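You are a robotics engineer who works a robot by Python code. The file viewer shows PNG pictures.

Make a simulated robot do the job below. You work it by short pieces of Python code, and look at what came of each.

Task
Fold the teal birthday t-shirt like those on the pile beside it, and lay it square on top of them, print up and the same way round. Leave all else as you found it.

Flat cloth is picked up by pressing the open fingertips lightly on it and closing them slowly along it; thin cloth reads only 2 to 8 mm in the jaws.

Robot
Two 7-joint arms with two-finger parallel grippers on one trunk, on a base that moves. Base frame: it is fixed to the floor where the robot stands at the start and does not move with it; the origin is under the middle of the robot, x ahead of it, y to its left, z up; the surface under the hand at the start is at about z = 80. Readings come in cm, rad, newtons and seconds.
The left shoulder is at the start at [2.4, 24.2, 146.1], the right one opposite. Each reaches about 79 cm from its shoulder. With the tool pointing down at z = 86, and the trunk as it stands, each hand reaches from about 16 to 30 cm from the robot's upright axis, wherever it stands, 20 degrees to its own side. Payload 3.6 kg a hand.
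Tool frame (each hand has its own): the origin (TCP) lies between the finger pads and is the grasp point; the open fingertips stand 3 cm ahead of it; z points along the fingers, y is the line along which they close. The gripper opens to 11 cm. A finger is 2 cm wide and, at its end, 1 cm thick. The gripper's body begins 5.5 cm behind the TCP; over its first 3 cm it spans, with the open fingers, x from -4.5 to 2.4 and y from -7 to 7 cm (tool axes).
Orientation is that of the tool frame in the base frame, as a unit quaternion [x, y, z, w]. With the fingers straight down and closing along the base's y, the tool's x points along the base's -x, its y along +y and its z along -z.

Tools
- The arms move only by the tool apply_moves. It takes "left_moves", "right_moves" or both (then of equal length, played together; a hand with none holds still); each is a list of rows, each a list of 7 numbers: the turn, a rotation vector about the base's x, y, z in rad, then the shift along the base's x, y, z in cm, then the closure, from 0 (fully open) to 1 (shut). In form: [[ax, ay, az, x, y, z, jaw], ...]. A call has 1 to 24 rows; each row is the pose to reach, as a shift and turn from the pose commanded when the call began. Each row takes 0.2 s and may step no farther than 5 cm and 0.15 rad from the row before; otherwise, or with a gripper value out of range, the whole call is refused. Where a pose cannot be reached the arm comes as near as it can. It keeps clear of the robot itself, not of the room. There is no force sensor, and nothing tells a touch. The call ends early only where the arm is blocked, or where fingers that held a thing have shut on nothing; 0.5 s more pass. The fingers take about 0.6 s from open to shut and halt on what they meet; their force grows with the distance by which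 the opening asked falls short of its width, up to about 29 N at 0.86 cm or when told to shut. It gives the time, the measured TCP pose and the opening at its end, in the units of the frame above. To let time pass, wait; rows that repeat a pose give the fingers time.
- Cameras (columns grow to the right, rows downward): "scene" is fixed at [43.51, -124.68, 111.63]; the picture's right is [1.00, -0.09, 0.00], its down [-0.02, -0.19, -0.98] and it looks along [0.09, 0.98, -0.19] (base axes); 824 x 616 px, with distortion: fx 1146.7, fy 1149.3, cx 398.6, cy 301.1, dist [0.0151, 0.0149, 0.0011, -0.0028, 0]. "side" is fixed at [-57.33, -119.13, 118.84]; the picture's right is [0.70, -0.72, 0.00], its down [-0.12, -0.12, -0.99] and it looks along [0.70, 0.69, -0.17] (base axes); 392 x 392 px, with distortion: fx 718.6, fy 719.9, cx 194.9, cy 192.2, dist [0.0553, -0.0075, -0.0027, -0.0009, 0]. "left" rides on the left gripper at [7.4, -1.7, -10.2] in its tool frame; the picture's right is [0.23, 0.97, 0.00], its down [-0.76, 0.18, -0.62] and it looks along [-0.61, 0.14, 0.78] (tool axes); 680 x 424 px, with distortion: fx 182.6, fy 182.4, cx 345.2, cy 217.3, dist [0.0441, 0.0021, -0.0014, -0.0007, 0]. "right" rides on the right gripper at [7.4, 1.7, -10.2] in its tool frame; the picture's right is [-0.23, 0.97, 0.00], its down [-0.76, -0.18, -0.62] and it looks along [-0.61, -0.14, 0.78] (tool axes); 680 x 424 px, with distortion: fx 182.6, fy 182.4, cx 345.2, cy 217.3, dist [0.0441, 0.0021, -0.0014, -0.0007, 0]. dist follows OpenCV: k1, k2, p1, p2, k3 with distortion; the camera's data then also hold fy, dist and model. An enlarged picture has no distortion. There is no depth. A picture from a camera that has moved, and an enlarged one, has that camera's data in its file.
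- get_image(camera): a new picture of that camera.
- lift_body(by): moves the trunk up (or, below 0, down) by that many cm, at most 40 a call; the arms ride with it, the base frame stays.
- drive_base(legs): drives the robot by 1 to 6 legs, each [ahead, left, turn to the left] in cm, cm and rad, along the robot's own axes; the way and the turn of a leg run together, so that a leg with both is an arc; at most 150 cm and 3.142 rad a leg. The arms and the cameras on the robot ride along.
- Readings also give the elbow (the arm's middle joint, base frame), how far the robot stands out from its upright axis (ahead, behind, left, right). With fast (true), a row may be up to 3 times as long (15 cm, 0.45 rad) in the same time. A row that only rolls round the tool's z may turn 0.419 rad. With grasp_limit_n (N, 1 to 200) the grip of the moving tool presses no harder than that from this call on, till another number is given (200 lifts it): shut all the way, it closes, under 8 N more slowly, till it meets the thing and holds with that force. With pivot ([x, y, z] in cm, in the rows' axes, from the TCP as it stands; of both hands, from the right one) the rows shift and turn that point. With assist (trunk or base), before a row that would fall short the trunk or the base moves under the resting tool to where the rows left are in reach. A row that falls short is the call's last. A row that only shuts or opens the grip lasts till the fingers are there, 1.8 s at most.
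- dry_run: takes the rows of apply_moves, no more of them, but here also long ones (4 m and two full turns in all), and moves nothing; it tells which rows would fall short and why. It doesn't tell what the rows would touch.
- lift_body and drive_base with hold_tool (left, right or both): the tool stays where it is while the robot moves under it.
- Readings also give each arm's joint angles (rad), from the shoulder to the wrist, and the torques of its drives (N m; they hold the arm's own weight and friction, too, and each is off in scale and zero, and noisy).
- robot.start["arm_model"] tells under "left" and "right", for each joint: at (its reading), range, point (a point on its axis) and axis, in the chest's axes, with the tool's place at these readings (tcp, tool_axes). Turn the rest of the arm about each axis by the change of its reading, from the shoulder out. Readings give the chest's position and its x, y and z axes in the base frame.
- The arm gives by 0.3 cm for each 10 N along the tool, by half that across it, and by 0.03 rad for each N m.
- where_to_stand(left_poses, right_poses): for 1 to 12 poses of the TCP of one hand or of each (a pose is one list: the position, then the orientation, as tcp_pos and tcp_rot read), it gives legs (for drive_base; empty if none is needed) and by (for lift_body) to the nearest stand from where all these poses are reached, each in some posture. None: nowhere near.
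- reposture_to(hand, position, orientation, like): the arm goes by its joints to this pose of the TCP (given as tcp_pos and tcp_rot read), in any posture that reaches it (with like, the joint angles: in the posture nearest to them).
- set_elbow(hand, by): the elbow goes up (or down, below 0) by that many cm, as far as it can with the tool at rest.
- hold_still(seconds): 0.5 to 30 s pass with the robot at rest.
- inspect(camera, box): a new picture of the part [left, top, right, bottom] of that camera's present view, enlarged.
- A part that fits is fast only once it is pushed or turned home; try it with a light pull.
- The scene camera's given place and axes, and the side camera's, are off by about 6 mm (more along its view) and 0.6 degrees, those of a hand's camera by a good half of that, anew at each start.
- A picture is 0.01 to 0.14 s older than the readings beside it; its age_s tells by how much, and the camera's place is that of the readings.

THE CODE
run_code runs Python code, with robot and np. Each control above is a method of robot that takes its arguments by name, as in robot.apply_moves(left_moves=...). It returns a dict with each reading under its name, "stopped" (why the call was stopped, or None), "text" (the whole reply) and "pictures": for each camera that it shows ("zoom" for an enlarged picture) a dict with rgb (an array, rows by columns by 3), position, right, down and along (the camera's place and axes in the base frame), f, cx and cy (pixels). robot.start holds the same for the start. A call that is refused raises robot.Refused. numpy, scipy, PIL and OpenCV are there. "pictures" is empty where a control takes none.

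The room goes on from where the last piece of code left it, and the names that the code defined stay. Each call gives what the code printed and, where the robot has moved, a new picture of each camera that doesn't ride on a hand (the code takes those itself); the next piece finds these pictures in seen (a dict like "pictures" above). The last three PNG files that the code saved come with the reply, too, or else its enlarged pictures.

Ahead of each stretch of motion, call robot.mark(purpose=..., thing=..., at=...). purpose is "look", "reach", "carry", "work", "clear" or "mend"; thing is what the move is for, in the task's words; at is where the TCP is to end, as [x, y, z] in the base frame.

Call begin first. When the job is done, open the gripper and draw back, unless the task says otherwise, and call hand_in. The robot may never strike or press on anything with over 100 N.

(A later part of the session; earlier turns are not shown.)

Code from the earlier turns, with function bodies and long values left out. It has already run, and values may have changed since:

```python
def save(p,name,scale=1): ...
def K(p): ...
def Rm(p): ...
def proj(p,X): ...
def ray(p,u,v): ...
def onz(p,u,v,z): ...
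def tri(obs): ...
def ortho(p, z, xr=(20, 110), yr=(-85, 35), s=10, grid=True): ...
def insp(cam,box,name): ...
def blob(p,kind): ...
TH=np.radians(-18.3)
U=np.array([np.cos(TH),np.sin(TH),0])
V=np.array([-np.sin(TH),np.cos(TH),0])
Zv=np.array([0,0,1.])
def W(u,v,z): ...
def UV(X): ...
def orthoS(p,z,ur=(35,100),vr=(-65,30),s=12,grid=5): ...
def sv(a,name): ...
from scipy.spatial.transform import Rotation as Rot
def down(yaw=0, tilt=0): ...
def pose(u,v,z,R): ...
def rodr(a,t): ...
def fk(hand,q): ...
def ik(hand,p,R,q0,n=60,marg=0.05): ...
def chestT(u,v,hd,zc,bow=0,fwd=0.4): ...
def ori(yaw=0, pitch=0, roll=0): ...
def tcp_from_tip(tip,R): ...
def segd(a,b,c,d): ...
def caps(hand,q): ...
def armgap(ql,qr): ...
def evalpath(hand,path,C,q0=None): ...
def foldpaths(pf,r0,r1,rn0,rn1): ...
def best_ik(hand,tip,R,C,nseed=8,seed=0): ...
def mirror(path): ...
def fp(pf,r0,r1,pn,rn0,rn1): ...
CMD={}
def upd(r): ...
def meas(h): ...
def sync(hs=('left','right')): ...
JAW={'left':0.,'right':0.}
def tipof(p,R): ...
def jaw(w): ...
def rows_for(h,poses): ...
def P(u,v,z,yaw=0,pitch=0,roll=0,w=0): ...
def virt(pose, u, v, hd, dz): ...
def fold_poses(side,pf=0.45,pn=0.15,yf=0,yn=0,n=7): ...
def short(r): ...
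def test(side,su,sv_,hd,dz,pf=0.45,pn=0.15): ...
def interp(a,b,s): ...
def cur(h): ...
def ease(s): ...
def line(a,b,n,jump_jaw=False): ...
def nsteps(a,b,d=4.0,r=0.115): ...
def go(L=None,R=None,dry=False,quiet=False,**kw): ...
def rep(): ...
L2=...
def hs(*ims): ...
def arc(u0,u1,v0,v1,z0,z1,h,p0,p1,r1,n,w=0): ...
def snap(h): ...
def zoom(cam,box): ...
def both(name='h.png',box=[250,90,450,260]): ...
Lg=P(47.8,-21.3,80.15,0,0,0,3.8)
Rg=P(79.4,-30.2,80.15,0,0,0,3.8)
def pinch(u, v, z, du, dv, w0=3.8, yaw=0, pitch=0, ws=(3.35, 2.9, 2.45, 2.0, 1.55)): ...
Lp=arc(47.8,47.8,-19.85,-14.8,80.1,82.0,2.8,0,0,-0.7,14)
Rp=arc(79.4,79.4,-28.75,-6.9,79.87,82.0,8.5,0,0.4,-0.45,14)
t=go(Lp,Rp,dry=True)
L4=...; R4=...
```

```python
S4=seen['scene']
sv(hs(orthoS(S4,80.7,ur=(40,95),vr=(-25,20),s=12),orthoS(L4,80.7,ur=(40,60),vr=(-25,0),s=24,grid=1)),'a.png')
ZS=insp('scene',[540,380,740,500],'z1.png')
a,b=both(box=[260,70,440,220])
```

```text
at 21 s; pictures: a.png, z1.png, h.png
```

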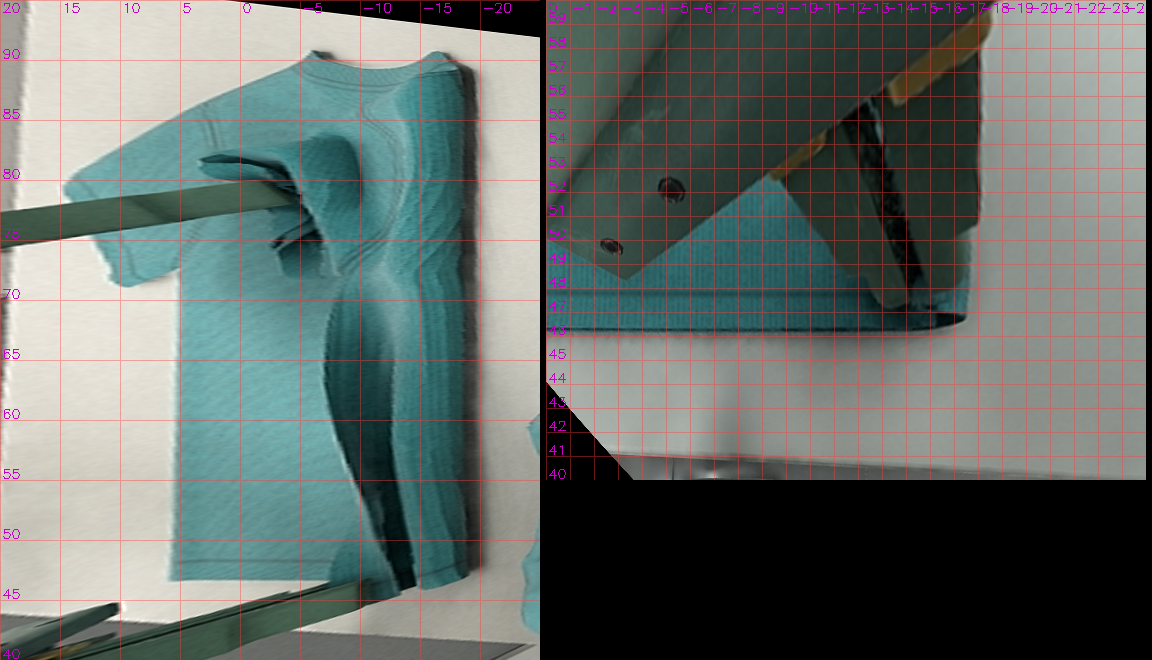

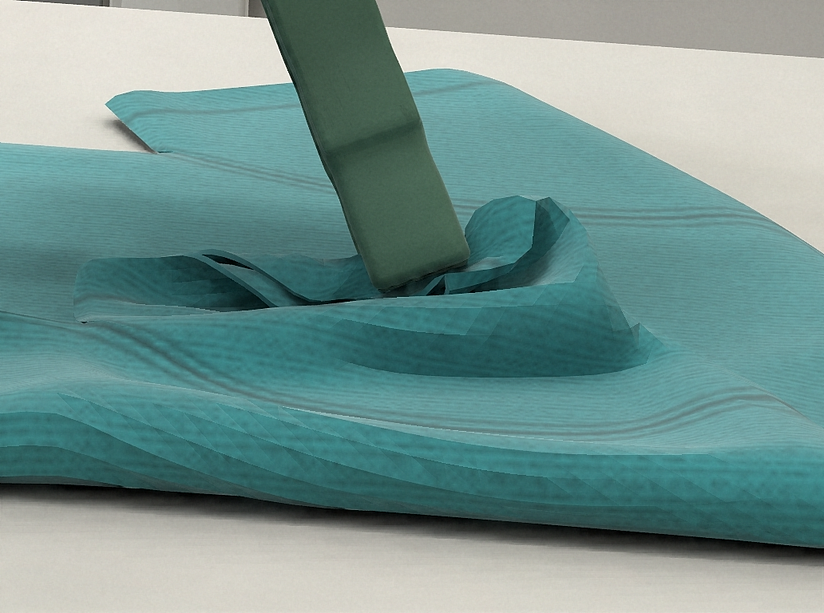

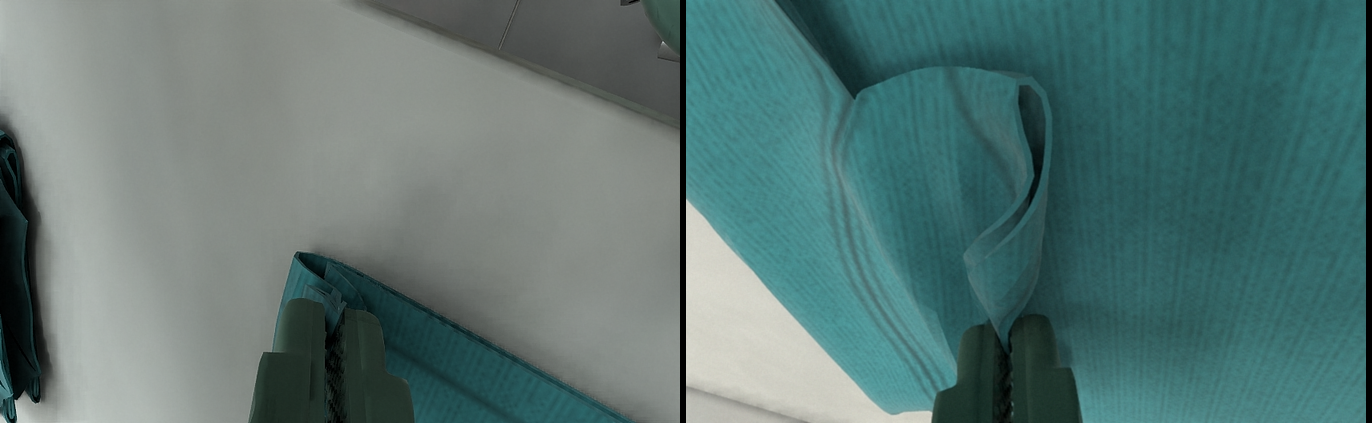

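```python
sv(hs(orthoS(R4,80.8,ur=(55,100),vr=(-25,20),s=16),orthoS(L2,85.7,ur=(44,70),vr=(-60,-32),s=24,grid=1)),'a.png')
```

```text
at 21 s; pictures: a.png
```

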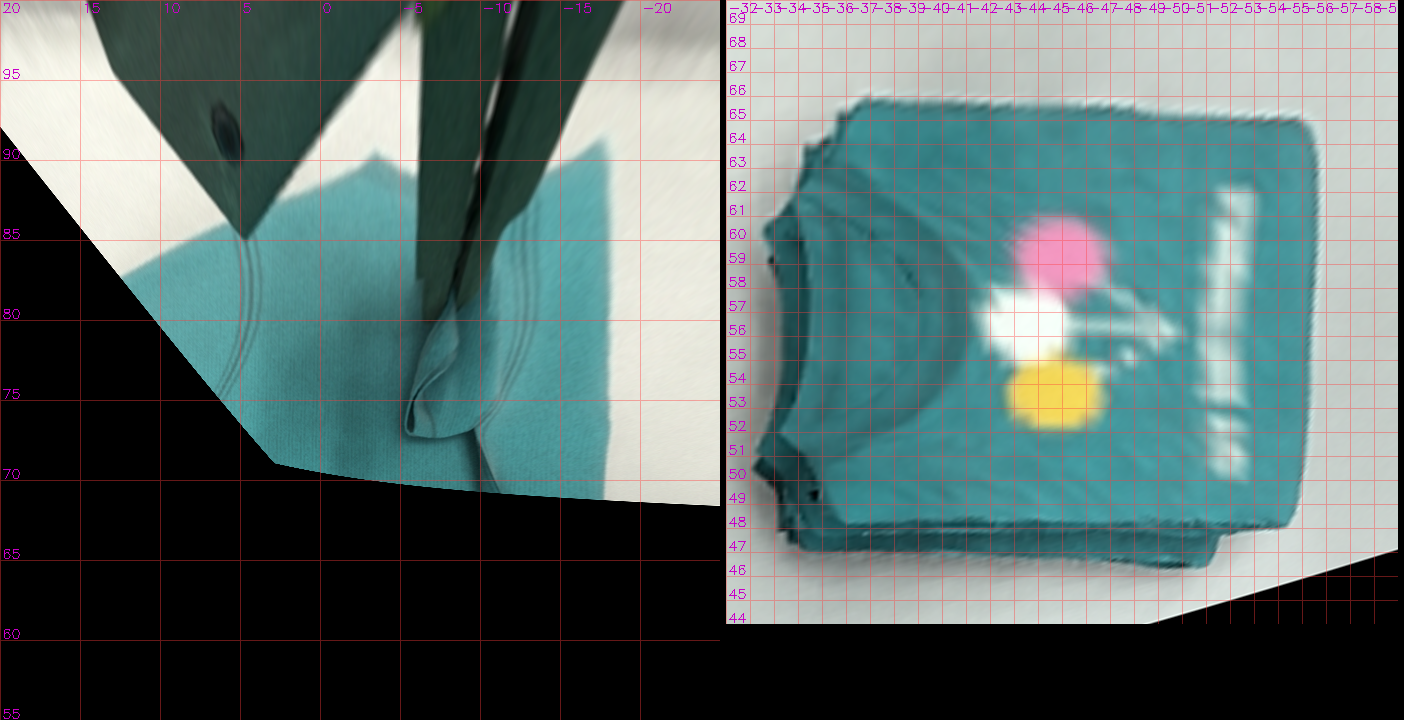

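```python
Lp=[P(47.8,-14.5,82.3,0,0,-0.7,1.6),P(47.8,-13.8,83.0,0,0,-0.7,2.6),P(47.8,-12.6,84.0,0,0,-0.68,3.4),P(47.8,-11,85.4,0,0,-0.62,3.8),P(47.8,-9,87,0,0,-0.52,3.8),P(47.9,-7,88.5,0,0,-0.42,3.8),P(48,-5.5,89.5,0,0,-0.33,3.8)]
Rp=[P(79.4,-6.7,82.3,0,0.4,-0.45,1.6),P(79.3,-6.2,83.0,0,0.4,-0.43,2.6),P(79.0,-5.4,84.2,0,0.4,-0.38,3.4),P(78.5,-4.6,85.8,0,0.4,-0.3,3.8),P(77.8,-4.3,87.8,0,0.38,-0.22,3.8),P(77,-4.8,89.8,0,0.35,-0.14,3.8),P(76,-6,91.5,0,0.3,-0.08,3.8)]
t=go(Lp,Rp,dry=True); print(t)
if 'every' in t:
    robot.mark(purpose='clear',thing="the t-shirt's folded right side",at=[float(x) for x in Rp[-1][0]])
    go(Lp,Rp)
    L5=snap('left');R5=snap('right'); sv(hs(L5['rgb'],R5['rgb']),'h.png')
    ZS=insp('scene',[200,340,824,616],'z1.png'); ZD=insp('side',[170,200,300,330],'z2.png')
```

```text
left hand would fall short: row 7 (row 7: the arm would meet the robot's body; short by 1.4 cm and 0.07 rad; the last pose is in reach with the trunk moved by 5.0 cm; with assist the robot looks for a place from which the rows are in reach)
at 21 s; pictures: scene, side
```

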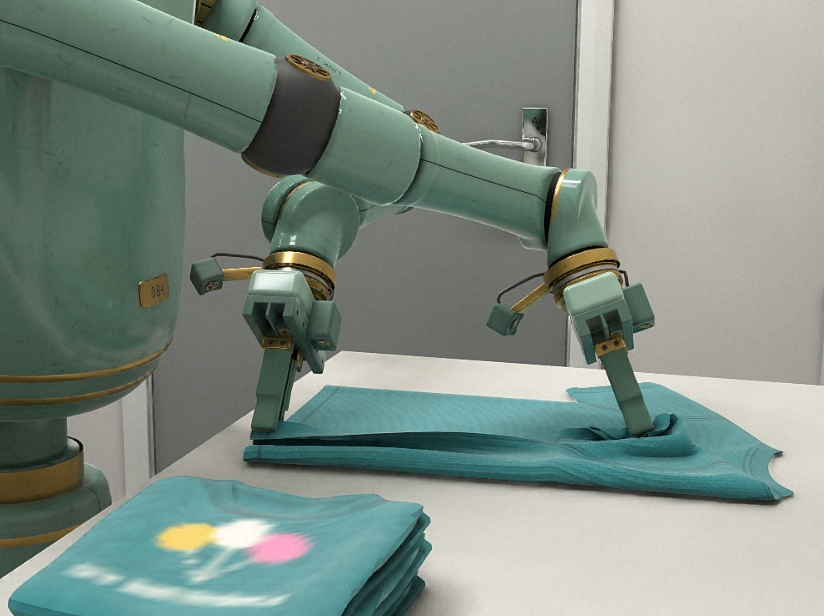

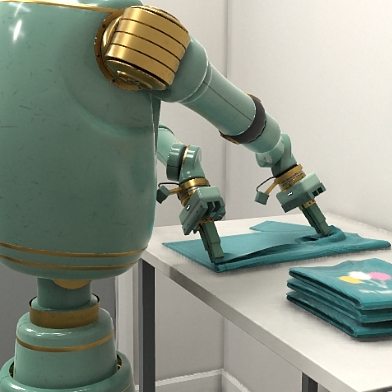

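```python
Lp=Lp[:4]+[P(48.3,-9,87,0,0,-0.56,3.8),P(49.5,-6.8,88.5,0,0,-0.48,3.8),P(51,-4.8,89.5,0,0,-0.4,3.8)]
t=go(Lp,Rp,dry=True); print(t)
if 'every' in t:
    robot.mark(purpose='clear',thing="the t-shirt's folded right side",at=[float(x) for x in Rp[-1][0]])
    go(Lp,Rp)
    L5=snap('left');R5=snap('right'); sv(hs(L5['rgb'],R5['rgb']),'h.png')
    ZS=insp('scene',[200,340,824,616],'z1.png'); ZD=insp('side',[170,200,300,330],'z2.png')
```

```text
every row is in reach
left tip [51.01 -4.75 89.4 ] err [ 0.01  0.06 -0.1 ] rot 0.006 w 3.76 elbow [ 52.63  32.27 114.91] tq [12.08, -0.2, 6.14, 1.54, -0.01, 0.31, -0.06]
right tip [75.97 -5.97 91.48] err [-0.03  0.03 -0.02] rot 0.005 w 3.82 elbow [ 55.53 -29.69 110.6 ] tq [16.83, -2.43, 5.63, 2.7, -0.24, -0.16, 0.02]
at 23 s; pictures: scene, side, h.png, z1.png, z2.png
```

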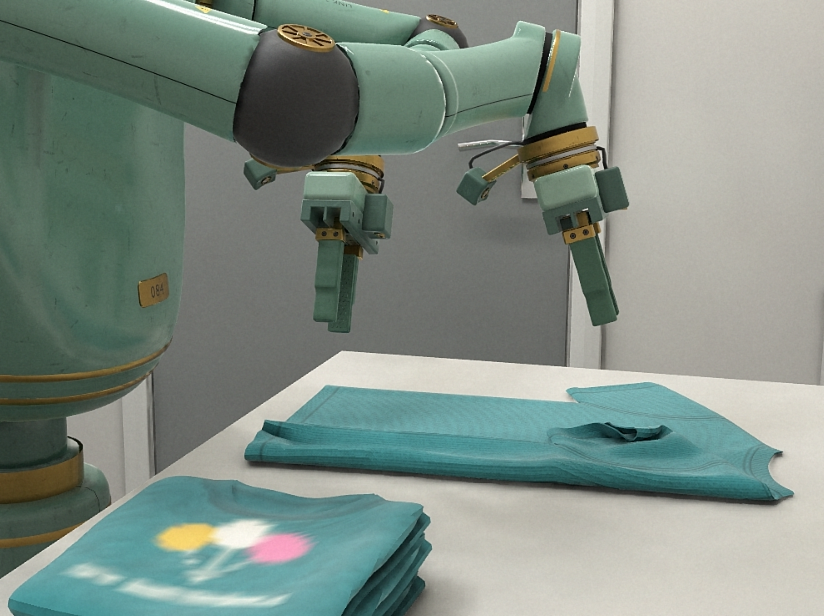

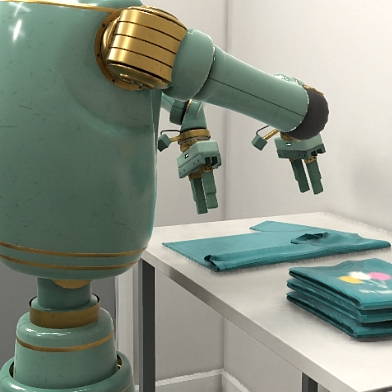

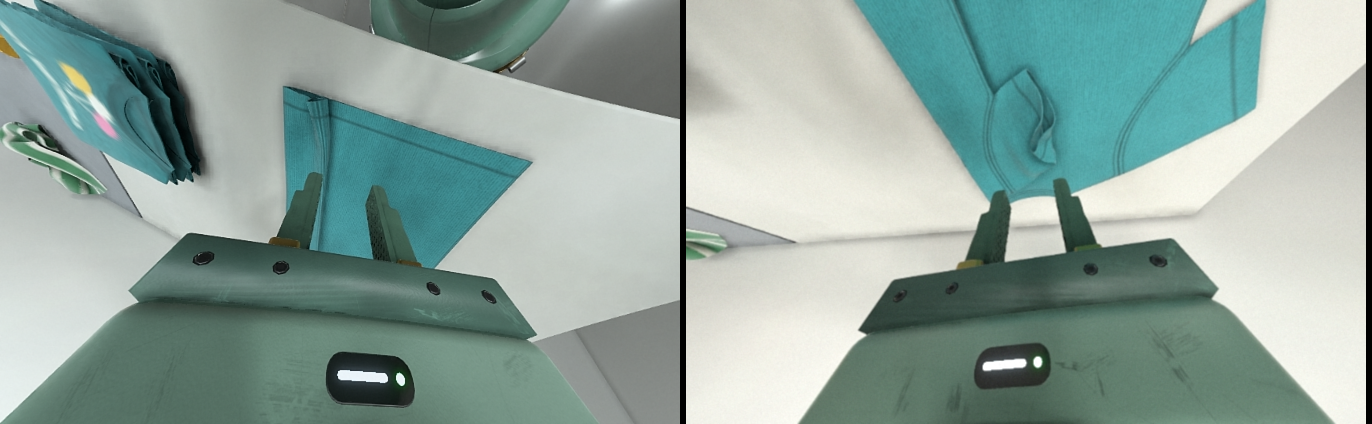

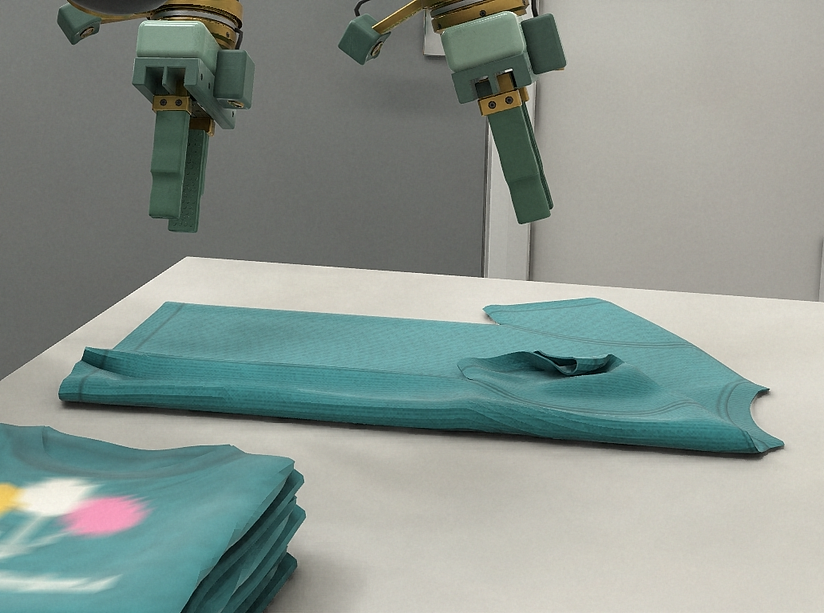

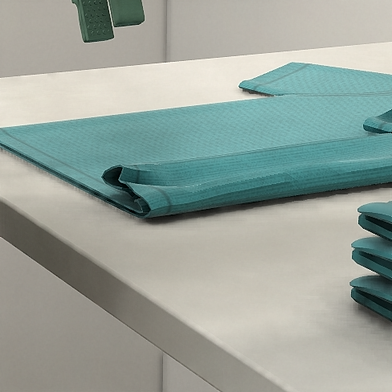

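```python
a=zoom('left',[270,70,360,150]); b=zoom('right',[290,50,410,210]); sv(hs(a['rgb'],b['rgb']),'h.png')
ZS=insp('scene',[540,390,700,490],'z1.png')
sv(hs(orthoS(R5,81,ur=(55,95),vr=(-22,20),s=16),orthoS(L5,81,ur=(42,70),vr=(-22,12),s=18)),'a.png')
```

```text
at 23 s; pictures: h.png, z1.png, a.png
```

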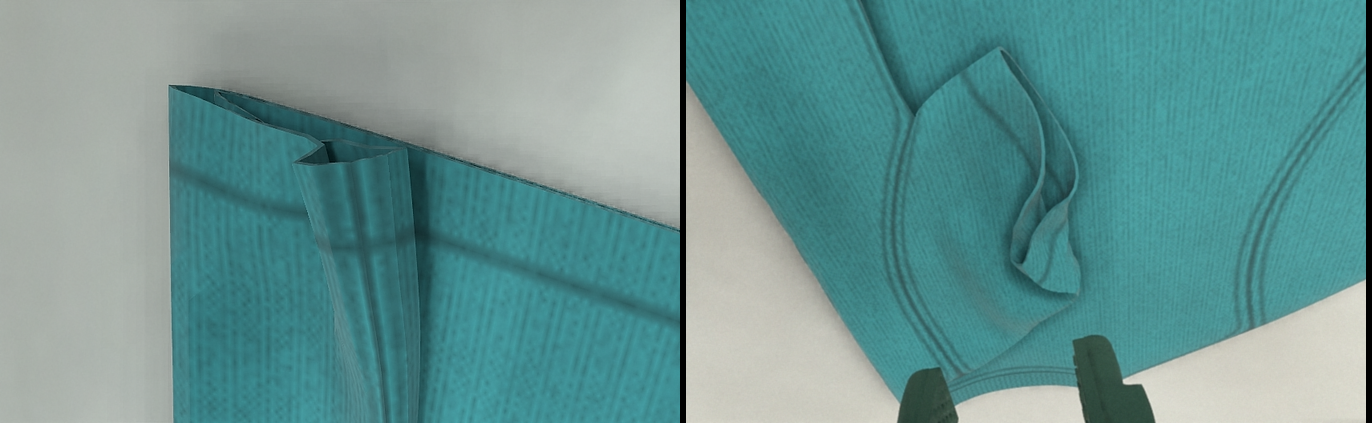

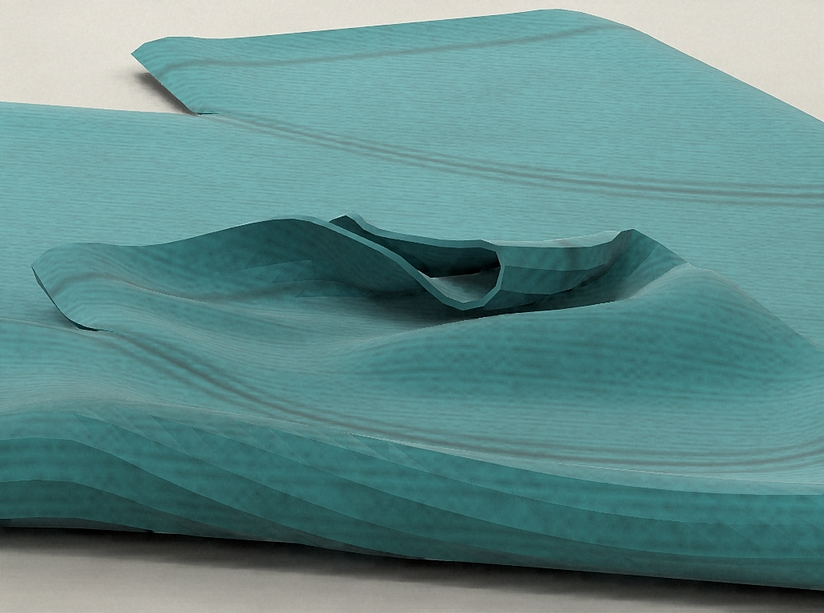

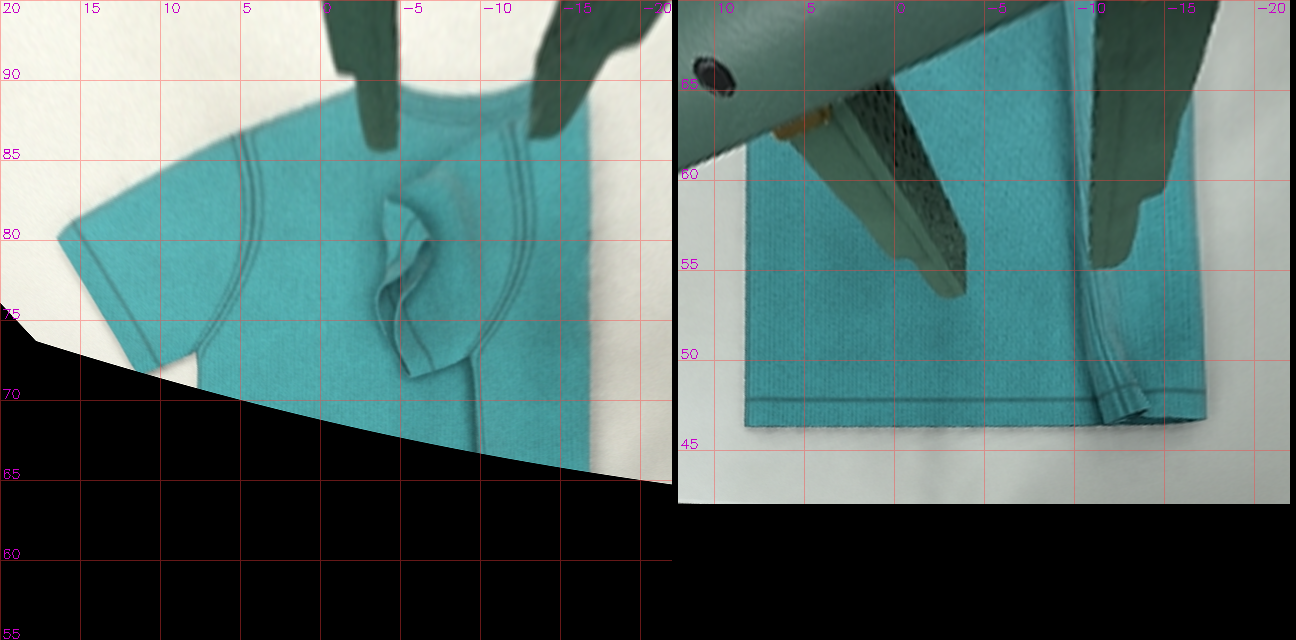

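```python
from scipy.interpolate import CubicSpline, PchipInterpolator
def curP(h):
    p,R=CMD[h]; t=tipof(p,R)
    M=(Rot.from_rotvec(TH*Zv).inv()*R*Rot.from_quat([0,1,0,0]).inv()).as_euler('XYZ')
    return [float(t@U),float(t@V),float(t[2]),M[2],-M[1],M[0],11*(1-JAW[h])]
def spline(h,wps,ts,n,wsteps=None,start=None):
    A=np.array([start if start is not None else curP(h)]+[list(w) for w in wps],float); t=np.r_[0,ts]
    f=PchipInterpolator(t,A,axis=0)
    out=[]
    for i in range(1,n+1):
        a=f(t[-1]*ease(i/n))
        if 0<a[6]<1.3: a[6]=0 if f(t[-1]*ease(min(i+1,n)/n))[6]<=a[6] else 1.3
        out.append(P(*a))
    return out
def steps(h,S):
    S=[cur(h)]+S
    return round(max(np.linalg.norm(b[0]-a[0]) for a,b in zip(S,S[1:])),2),round(max((a[1].inv()*b[1]).magnitude() for a,b in zip(S,S[1:])),3)
print(np.round(curP('left'),2),np.round(curP('right'),2))
Lp=spline('left',[(58,2,90,0,0.05,-0.35,3),(74,-1,89.5,0,0.2,-0.3,1.5),(81,-9.5,86,0,0.25,-0.3,0),(81,-11.5,82.6,0,0.25,-0.3,0)],[1,2,3,3.6],16)
Rp=spline('right',[(71,-16,91,0,0.2,0,3),(57,-21,89,0,0.05,0,1.5),(48.5,-18,85.5,0,0,-0.15,0),(47.9,-16.3,82.3,0,0,-0.2,0)],[1,2,3,3.6],16)
print(steps('left',Lp),steps('right',Rp))
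Lb=[P(80.8,-10.3,81.9,0,.25,-.3),P(80.5,-8.5,81.65,0,.25,-.3),P(80.2,-6.5,81.5,0,.25,-.3),P(79.9,-4.5,81.4,0,.25,-.3),P(79.6,-2.5,81.35,0,.25,-.3),P(79.4,-0.5,81.35,0,.25,-.3),P(79.3,1.5,82,0,.25,-.25)]
Rb=[P(47.9,v,z,0,0,-.2) for v,z in [(-15.2,81.85),(-14,81.7),(-12.7,81.5),(-11.4,81.3),(-10,81.2),(-8.5,81.2),(-7,81.9)]]
t=go(Lp+Lb,Rp+Rb,dry=True); print(t)
```

```text
[51.  -4.8 89.5 -0.  -0.  -0.4  3.8] [76.   -6.   91.5   0.    0.3  -0.08  3.8 ]
(np.float64(5.02), 0.052) (np.float64(4.59), 0.053)
every row is in reach
at 23 s; pictures: scene, side
```

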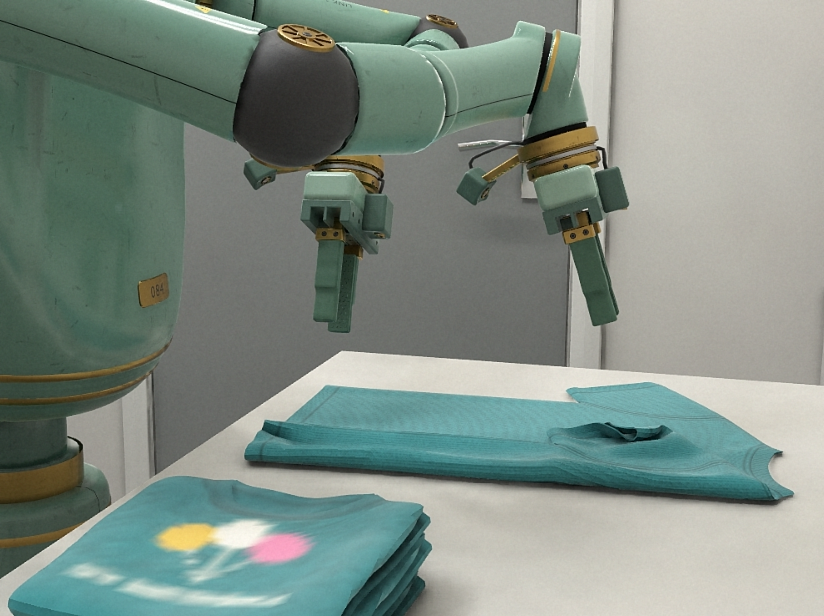

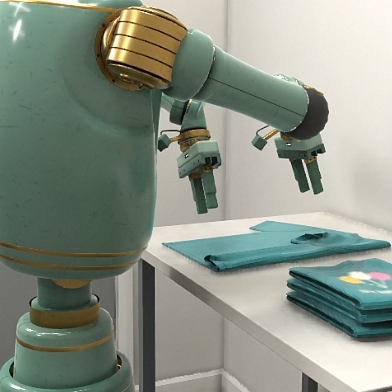

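```python
Lp=spline('left',[(58,2,90,0,0.05,-0.35,3),(74,-1,89.5,0,0.2,-0.3,1.5),(81,-9.5,86,0,0.25,-0.3,0),(81,-11.5,82.6,0,0.25,-0.3,0)],[1,2.1,3.1,3.7],18)
Rp=spline('right',[(71,-16,91,0,0.2,0,3),(57,-21,89,0,0.05,0,1.5),(48.5,-18,85.5,0,0,-0.15,0),(47.9,-16.3,82.3,0,0,-0.2,0)],[1,2.1,3.1,3.7],18)
print(steps('left',Lp),steps('right',Rp)); t=go(Lp,Rp,dry=True); print(t)
if 'every' in t:
    robot.mark(purpose='reach',thing="the curled sleeve tip and hem corner of the t-shirt",at=[float(x) for x in Lp[-1][0]])
    go(Lp,Rp)
    a,b=both(box=[260,70,460,240])
    ZS=insp('scene',[200,340,824,616],'z1.png'); ZD=insp('side',[170,200,300,330],'z2.png')
```

```text
(np.float64(4.19), 0.044) (np.float64(3.8), 0.048)
every row is in reach
left tip [ 81.02 -11.51  82.46] err [ 0.01 -0.02 -0.14] rot 0.005 w 0.0 elbow [ 56.25  14.62 111.39] tq [18.07, -1.24, 5.48, 0.87, -0.1, 0.51, -0.04]
right tip [ 47.93 -16.28  82.23] err [ 0.04  0.02 -0.07] rot 0.005 w 0.0 elbow [ 51.85 -40.56 105.4 ] tq [10.5, -0.43, 5.33, 3.58, -0.03, 0.03, -0.07]
at 27 s; pictures: scene, side, h.png, z1.png, z2.png
```

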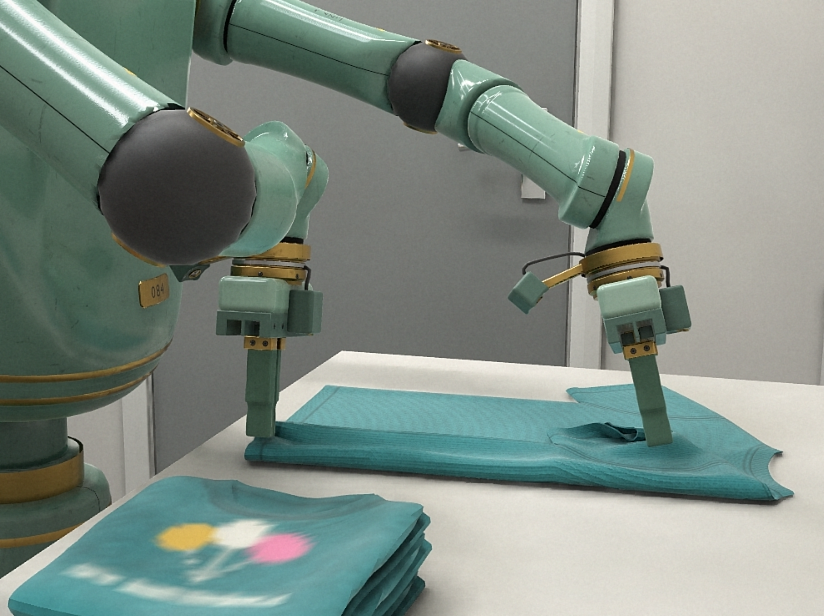

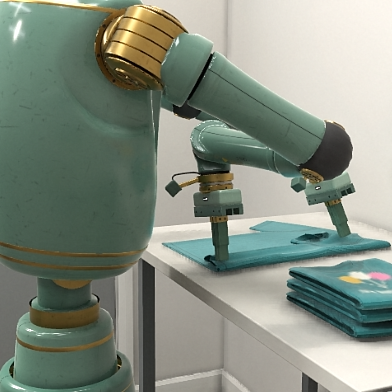

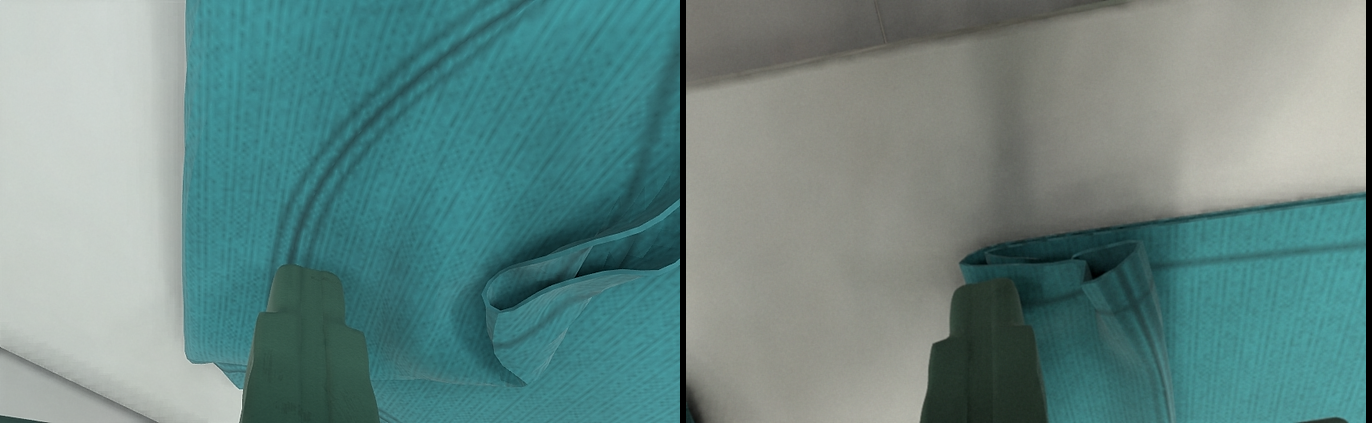

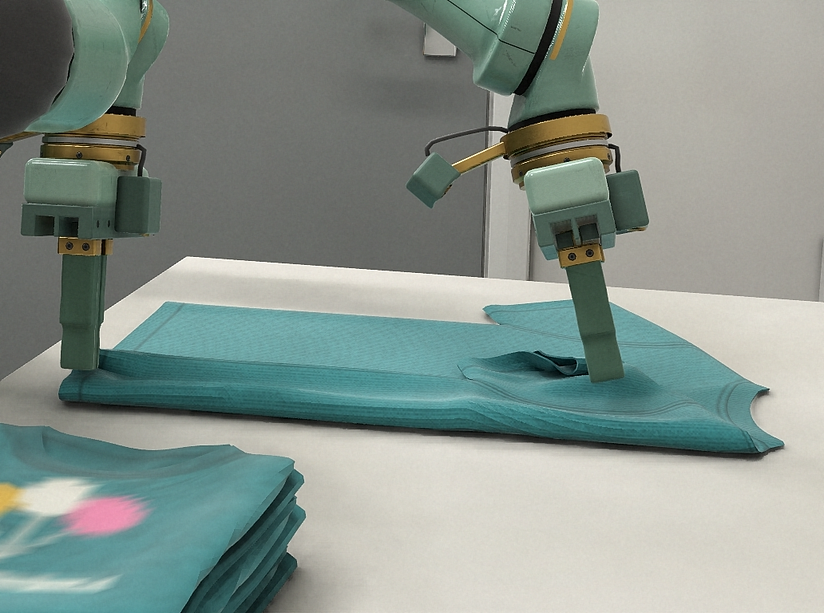

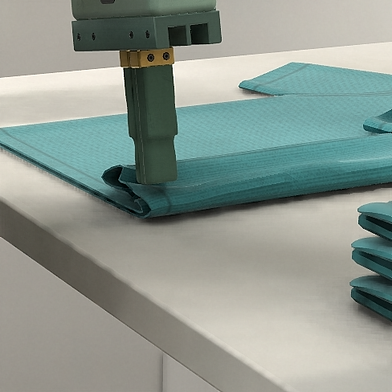

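```python
Lb=[P(80.7,-10.3,82.0,0,.25,-.3),P(80.3,-8.7,81.75,0,.25,-.3),P(79.9,-7,81.6,0,.25,-.3),P(79.6,-5.3,81.5,0,.25,-.3),P(79.4,-3.6,81.45,0,.25,-.3),P(79.3,-1.9,81.4,0,.25,-.3),P(79.3,-0.2,81.4,0,.25,-.3),P(79.3,1.6,82.2,0,.25,-.27),P(79.2,3.6,84,0,.22,-.22),P(79,5.5,86,0,.18,-.17)]
Rb=[P(47.9,v,z,0,0,r) for v,z,r in [(-15.4,81.8,-.2),(-14.3,81.6,-.2),(-13.2,81.4,-.2),(-12.1,81.2,-.2),(-11,81.1,-.2),(-9.9,81.05,-.2),(-8.7,81.05,-.2),(-7.3,81.8,-.16),(-5.6,83.4,-.1),(-4,85,-.05)]]
t=go(Lb,Rb,dry=True); print(t)
if 'every' in t:
    robot.mark(purpose='work',thing="smooth the t-shirt's folded sleeve and hem corner",at=[float(x) for x in Lb[-1][0]])
    go(Lb,Rb)
    L6=snap('left');R6=snap('right'); sv(hs(L6['rgb'],R6['rgb']),'h.png')
    ZS=insp('scene',[200,340,824,616],'z1.png'); ZD=insp('side',[170,200,300,330],'z2.png')
```

```text
every row is in reach
left tip [79.1   5.57 85.85] err [ 0.09  0.06 -0.15] rot 0.008 w 0.0 elbow [ 54.9   28.27 115.49] tq [17.69, 0.05, 7.04, -0.04, 0.03, 0.14, -0.07]
right tip [47.94 -4.04 84.9 ] err [ 0.04 -0.04 -0.1 ] rot 0.002 w 0.0 elbow [ 52.91 -31.36 105.  ] tq [10.44, -2.1, 5.85, 3.44, -0.01, 0.01, 0.0]
at 30 s; pictures: scene, side, h.png, z1.png, z2.png
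```

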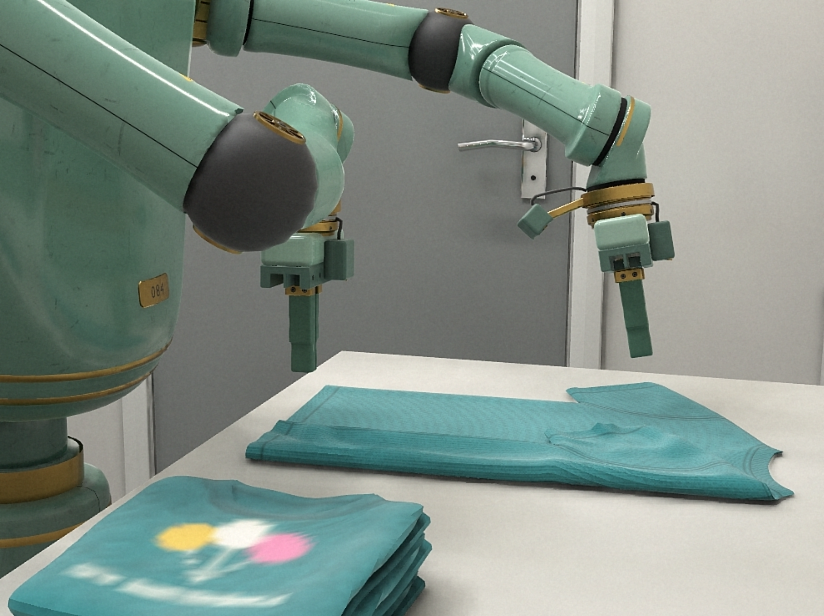

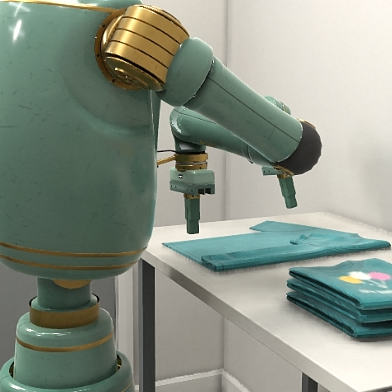

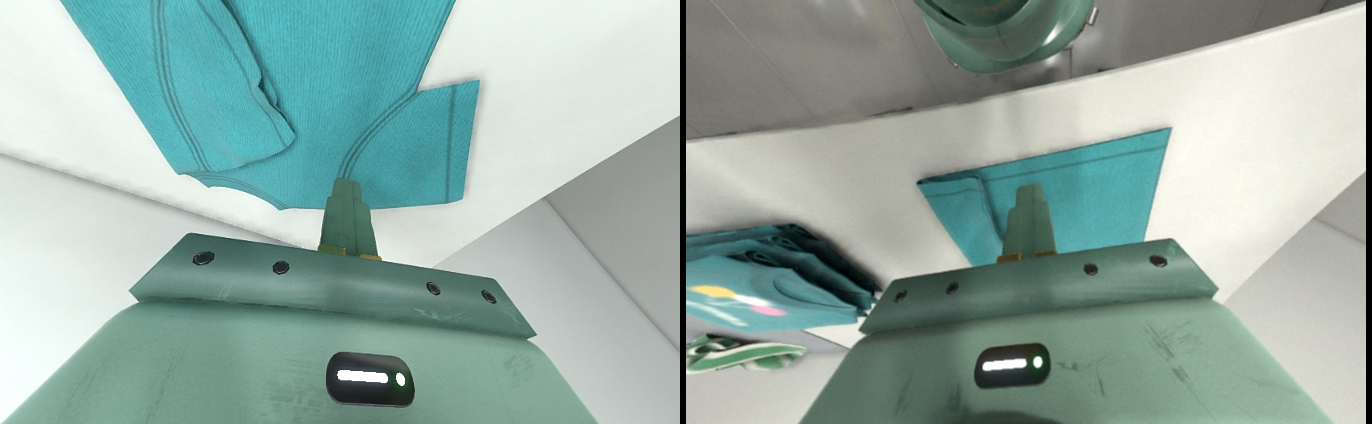

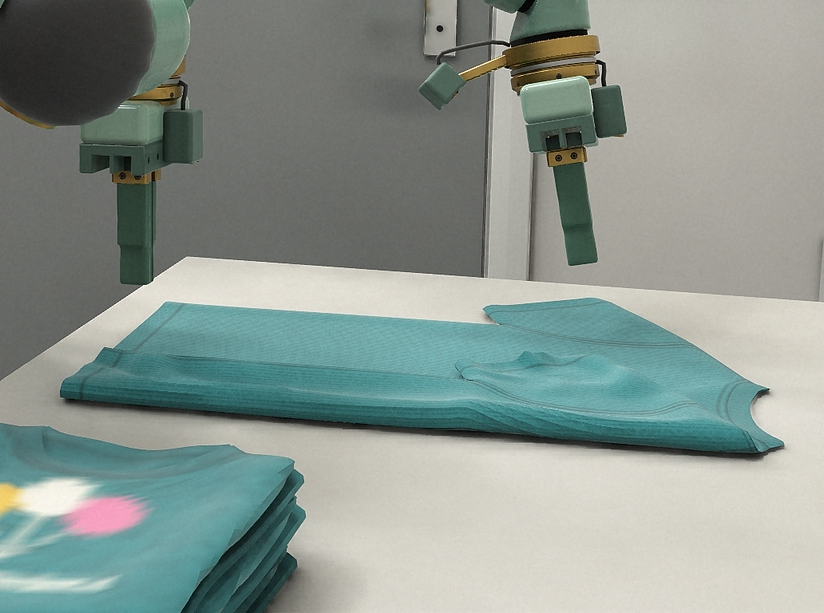

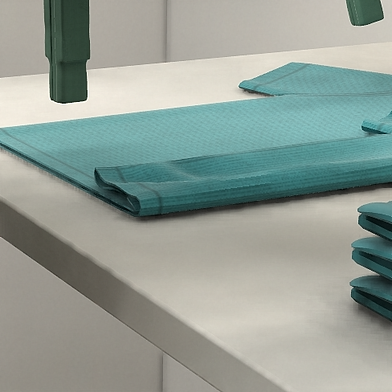

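```python
sv(hs(orthoS(L6,80.6,ur=(68,94),vr=(-20,20),s=18,grid=2),orthoS(R6,80.4,ur=(42,62),vr=(-20,12),s=20,grid=2)),'a.png')
```

```text
at 30 s; pictures: a.png
```

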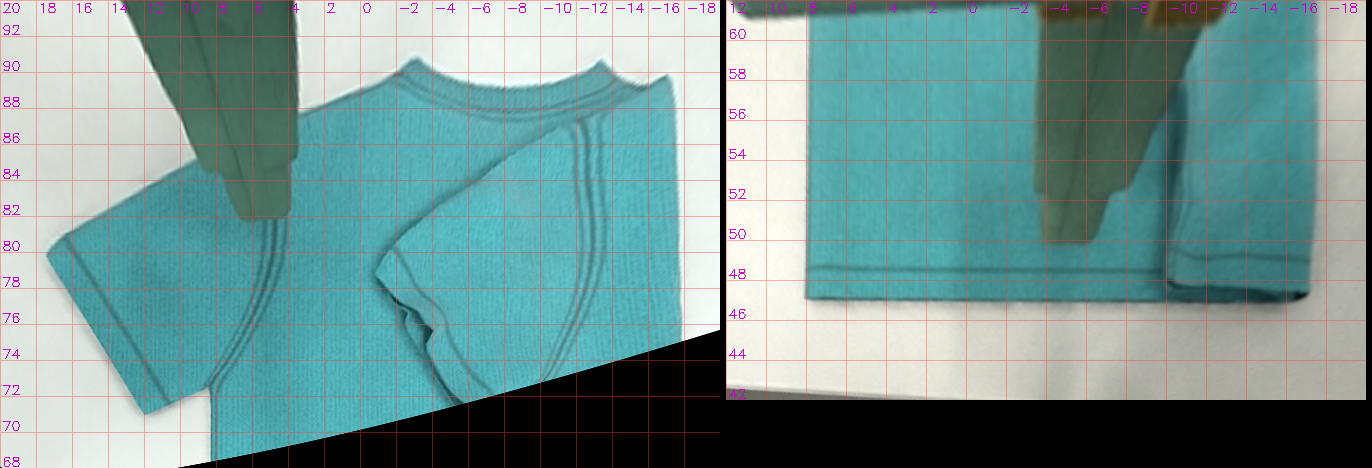

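```python
Lp=spline('left',[(79.3,11.5,85.2,0,0.05,-0.05,3.8),(79.4,13.8,82.2,0,0,0,3.8),(79.4,13.8,80.3,0,0,0,3.8)],[1,1.8,2.6],9)
Rp=spline('right',[(47.9,2.5,84.6,0,0,0,3.8),(47.9,5.05,82.1,0,0,0,3.8),(47.9,5.05,80.2,0,0,0,3.8)],[1,1.8,2.6],9)
La=arc(79.4,79.4,12.35,-9.35,80.1,82.6,7.3,0,0.4,0.45,12)
Ra=arc(47.9,47.9,3.6,-1.45,80.0,82.0,2.8,0,0,0.7,12)
t=go(Lp+La,Rp+Ra,dry=True); print(t,steps('left',Lp),steps('right',Rp))
if 'every' in t:
    robot.mark(purpose='reach',thing="the t-shirt's left sleeve and hem corner",at=[float(x) for x in Lp[-1][0]])
    go(Lp,Rp)
    a,b=both()
    ZS=insp('scene',[560,340,700,430],'z1.png'); ZD=insp('side',[145,205,215,275],'z2.png')
```

```text
every row is in reach (np.float64(1.91), 0.053) (np.float64(1.91), 0.018)
left tip [79.42 13.82 80.21] err [ 0.01  0.02 -0.09] rot 0.007 w 3.8 elbow [ 55.07  25.79 112.8 ] tq [18.15, 0.85, 5.41, -0.1, -0.02, 0.09, 0.01]
right tip [47.89  5.07 80.21] err [0.   0.02 0.01] rot 0.004 w 3.79 elbow [ 49.4 -23.8 101.9] tq [9.78, -4.82, 4.3, 4.03, 0.07, 0.12, 0.05]
at 32 s; pictures: scene, side, h.png, z1.png, z2.png
```

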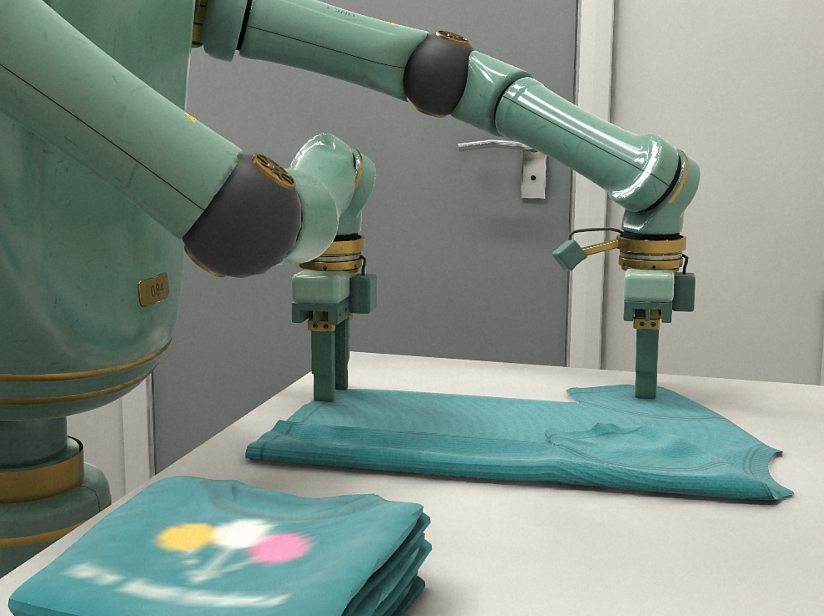

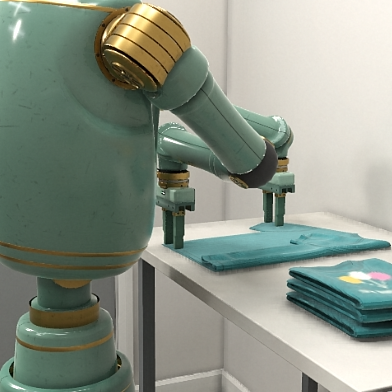

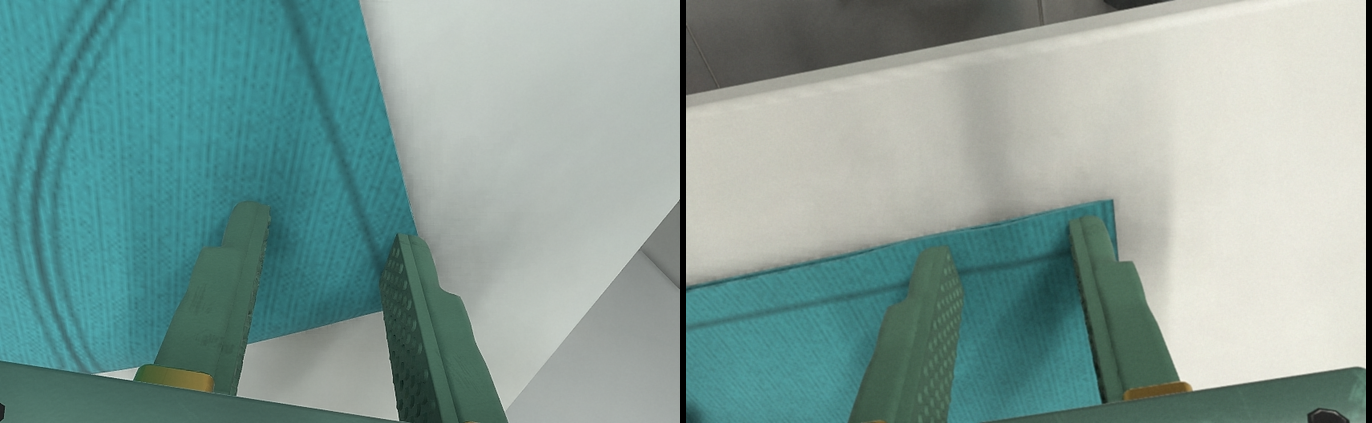

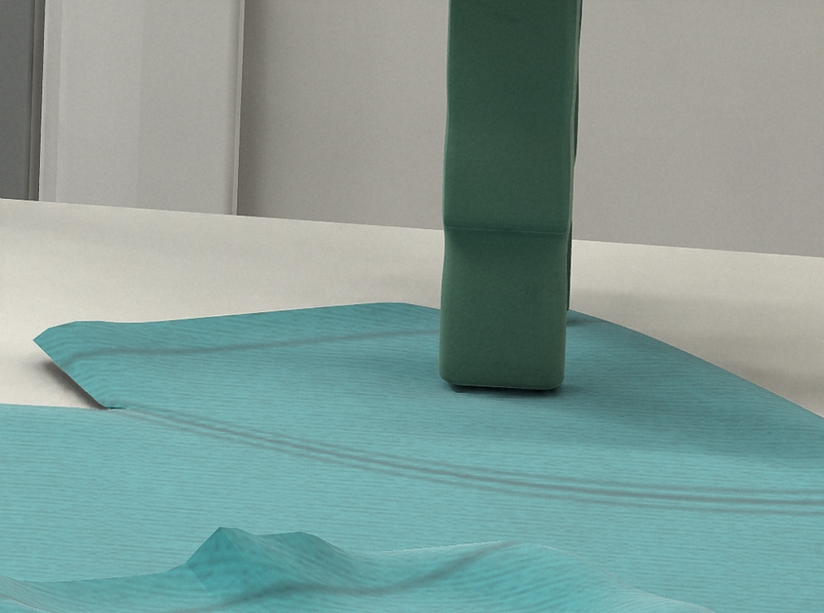

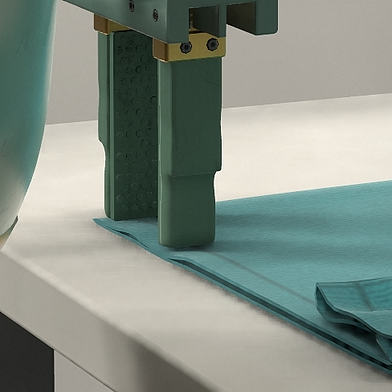

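```python
def pinch(u,v,z,du,dv,w0=3.8,yaw=0,pitch=0,ws=(3.35,2.9,2.45,2.0,1.55),wend=0.8):
    out=[P(u,v,z,yaw,pitch,0,w0)]
    W_=[w0]+list(ws)+[0,0,0]; A_=list(ws)+[wend]*4
    for w,a in zip(W_,A_):
        k=(w0-a)/2; out.append(P(u+du*k,v+dv*k,z,yaw,pitch,0,w))
    return out
robot.mark(purpose='reach',thing="pinch the t-shirt's left sleeve and hem corner",at=[float(x) for x in P(79.4,12.3,80.0)[0]])
go(pinch(79.4,13.8,80.0,0,-1),pinch(47.9,5.05,80.05,0,-1))
a,b=both()
ZS=insp('scene',[200,340,824,616],'z1.png'); ZD=insp('side',[145,205,215,275],'z2.png')
```

```text
left tip [79.46 12.27 80.17] err [ 0.04 -0.04  0.17] rot 0.008 w 0.36 elbow [ 55.46  24.66 112.91] tq [15.78, 0.02, 4.51, -0.02, 0.1, 0.11, -0.12]
right tip [47.85  3.56 80.16] err [-0.05 -0.01  0.11] rot 0.004 w 0.58 elbow [ 49.51 -25.45 101.29] tq [8.64, -4.39, 3.73, 3.18, 0.06, 0.12, 0.05]
at 39 s; pictures: scene, side, h.png, z1.png, z2.png
```

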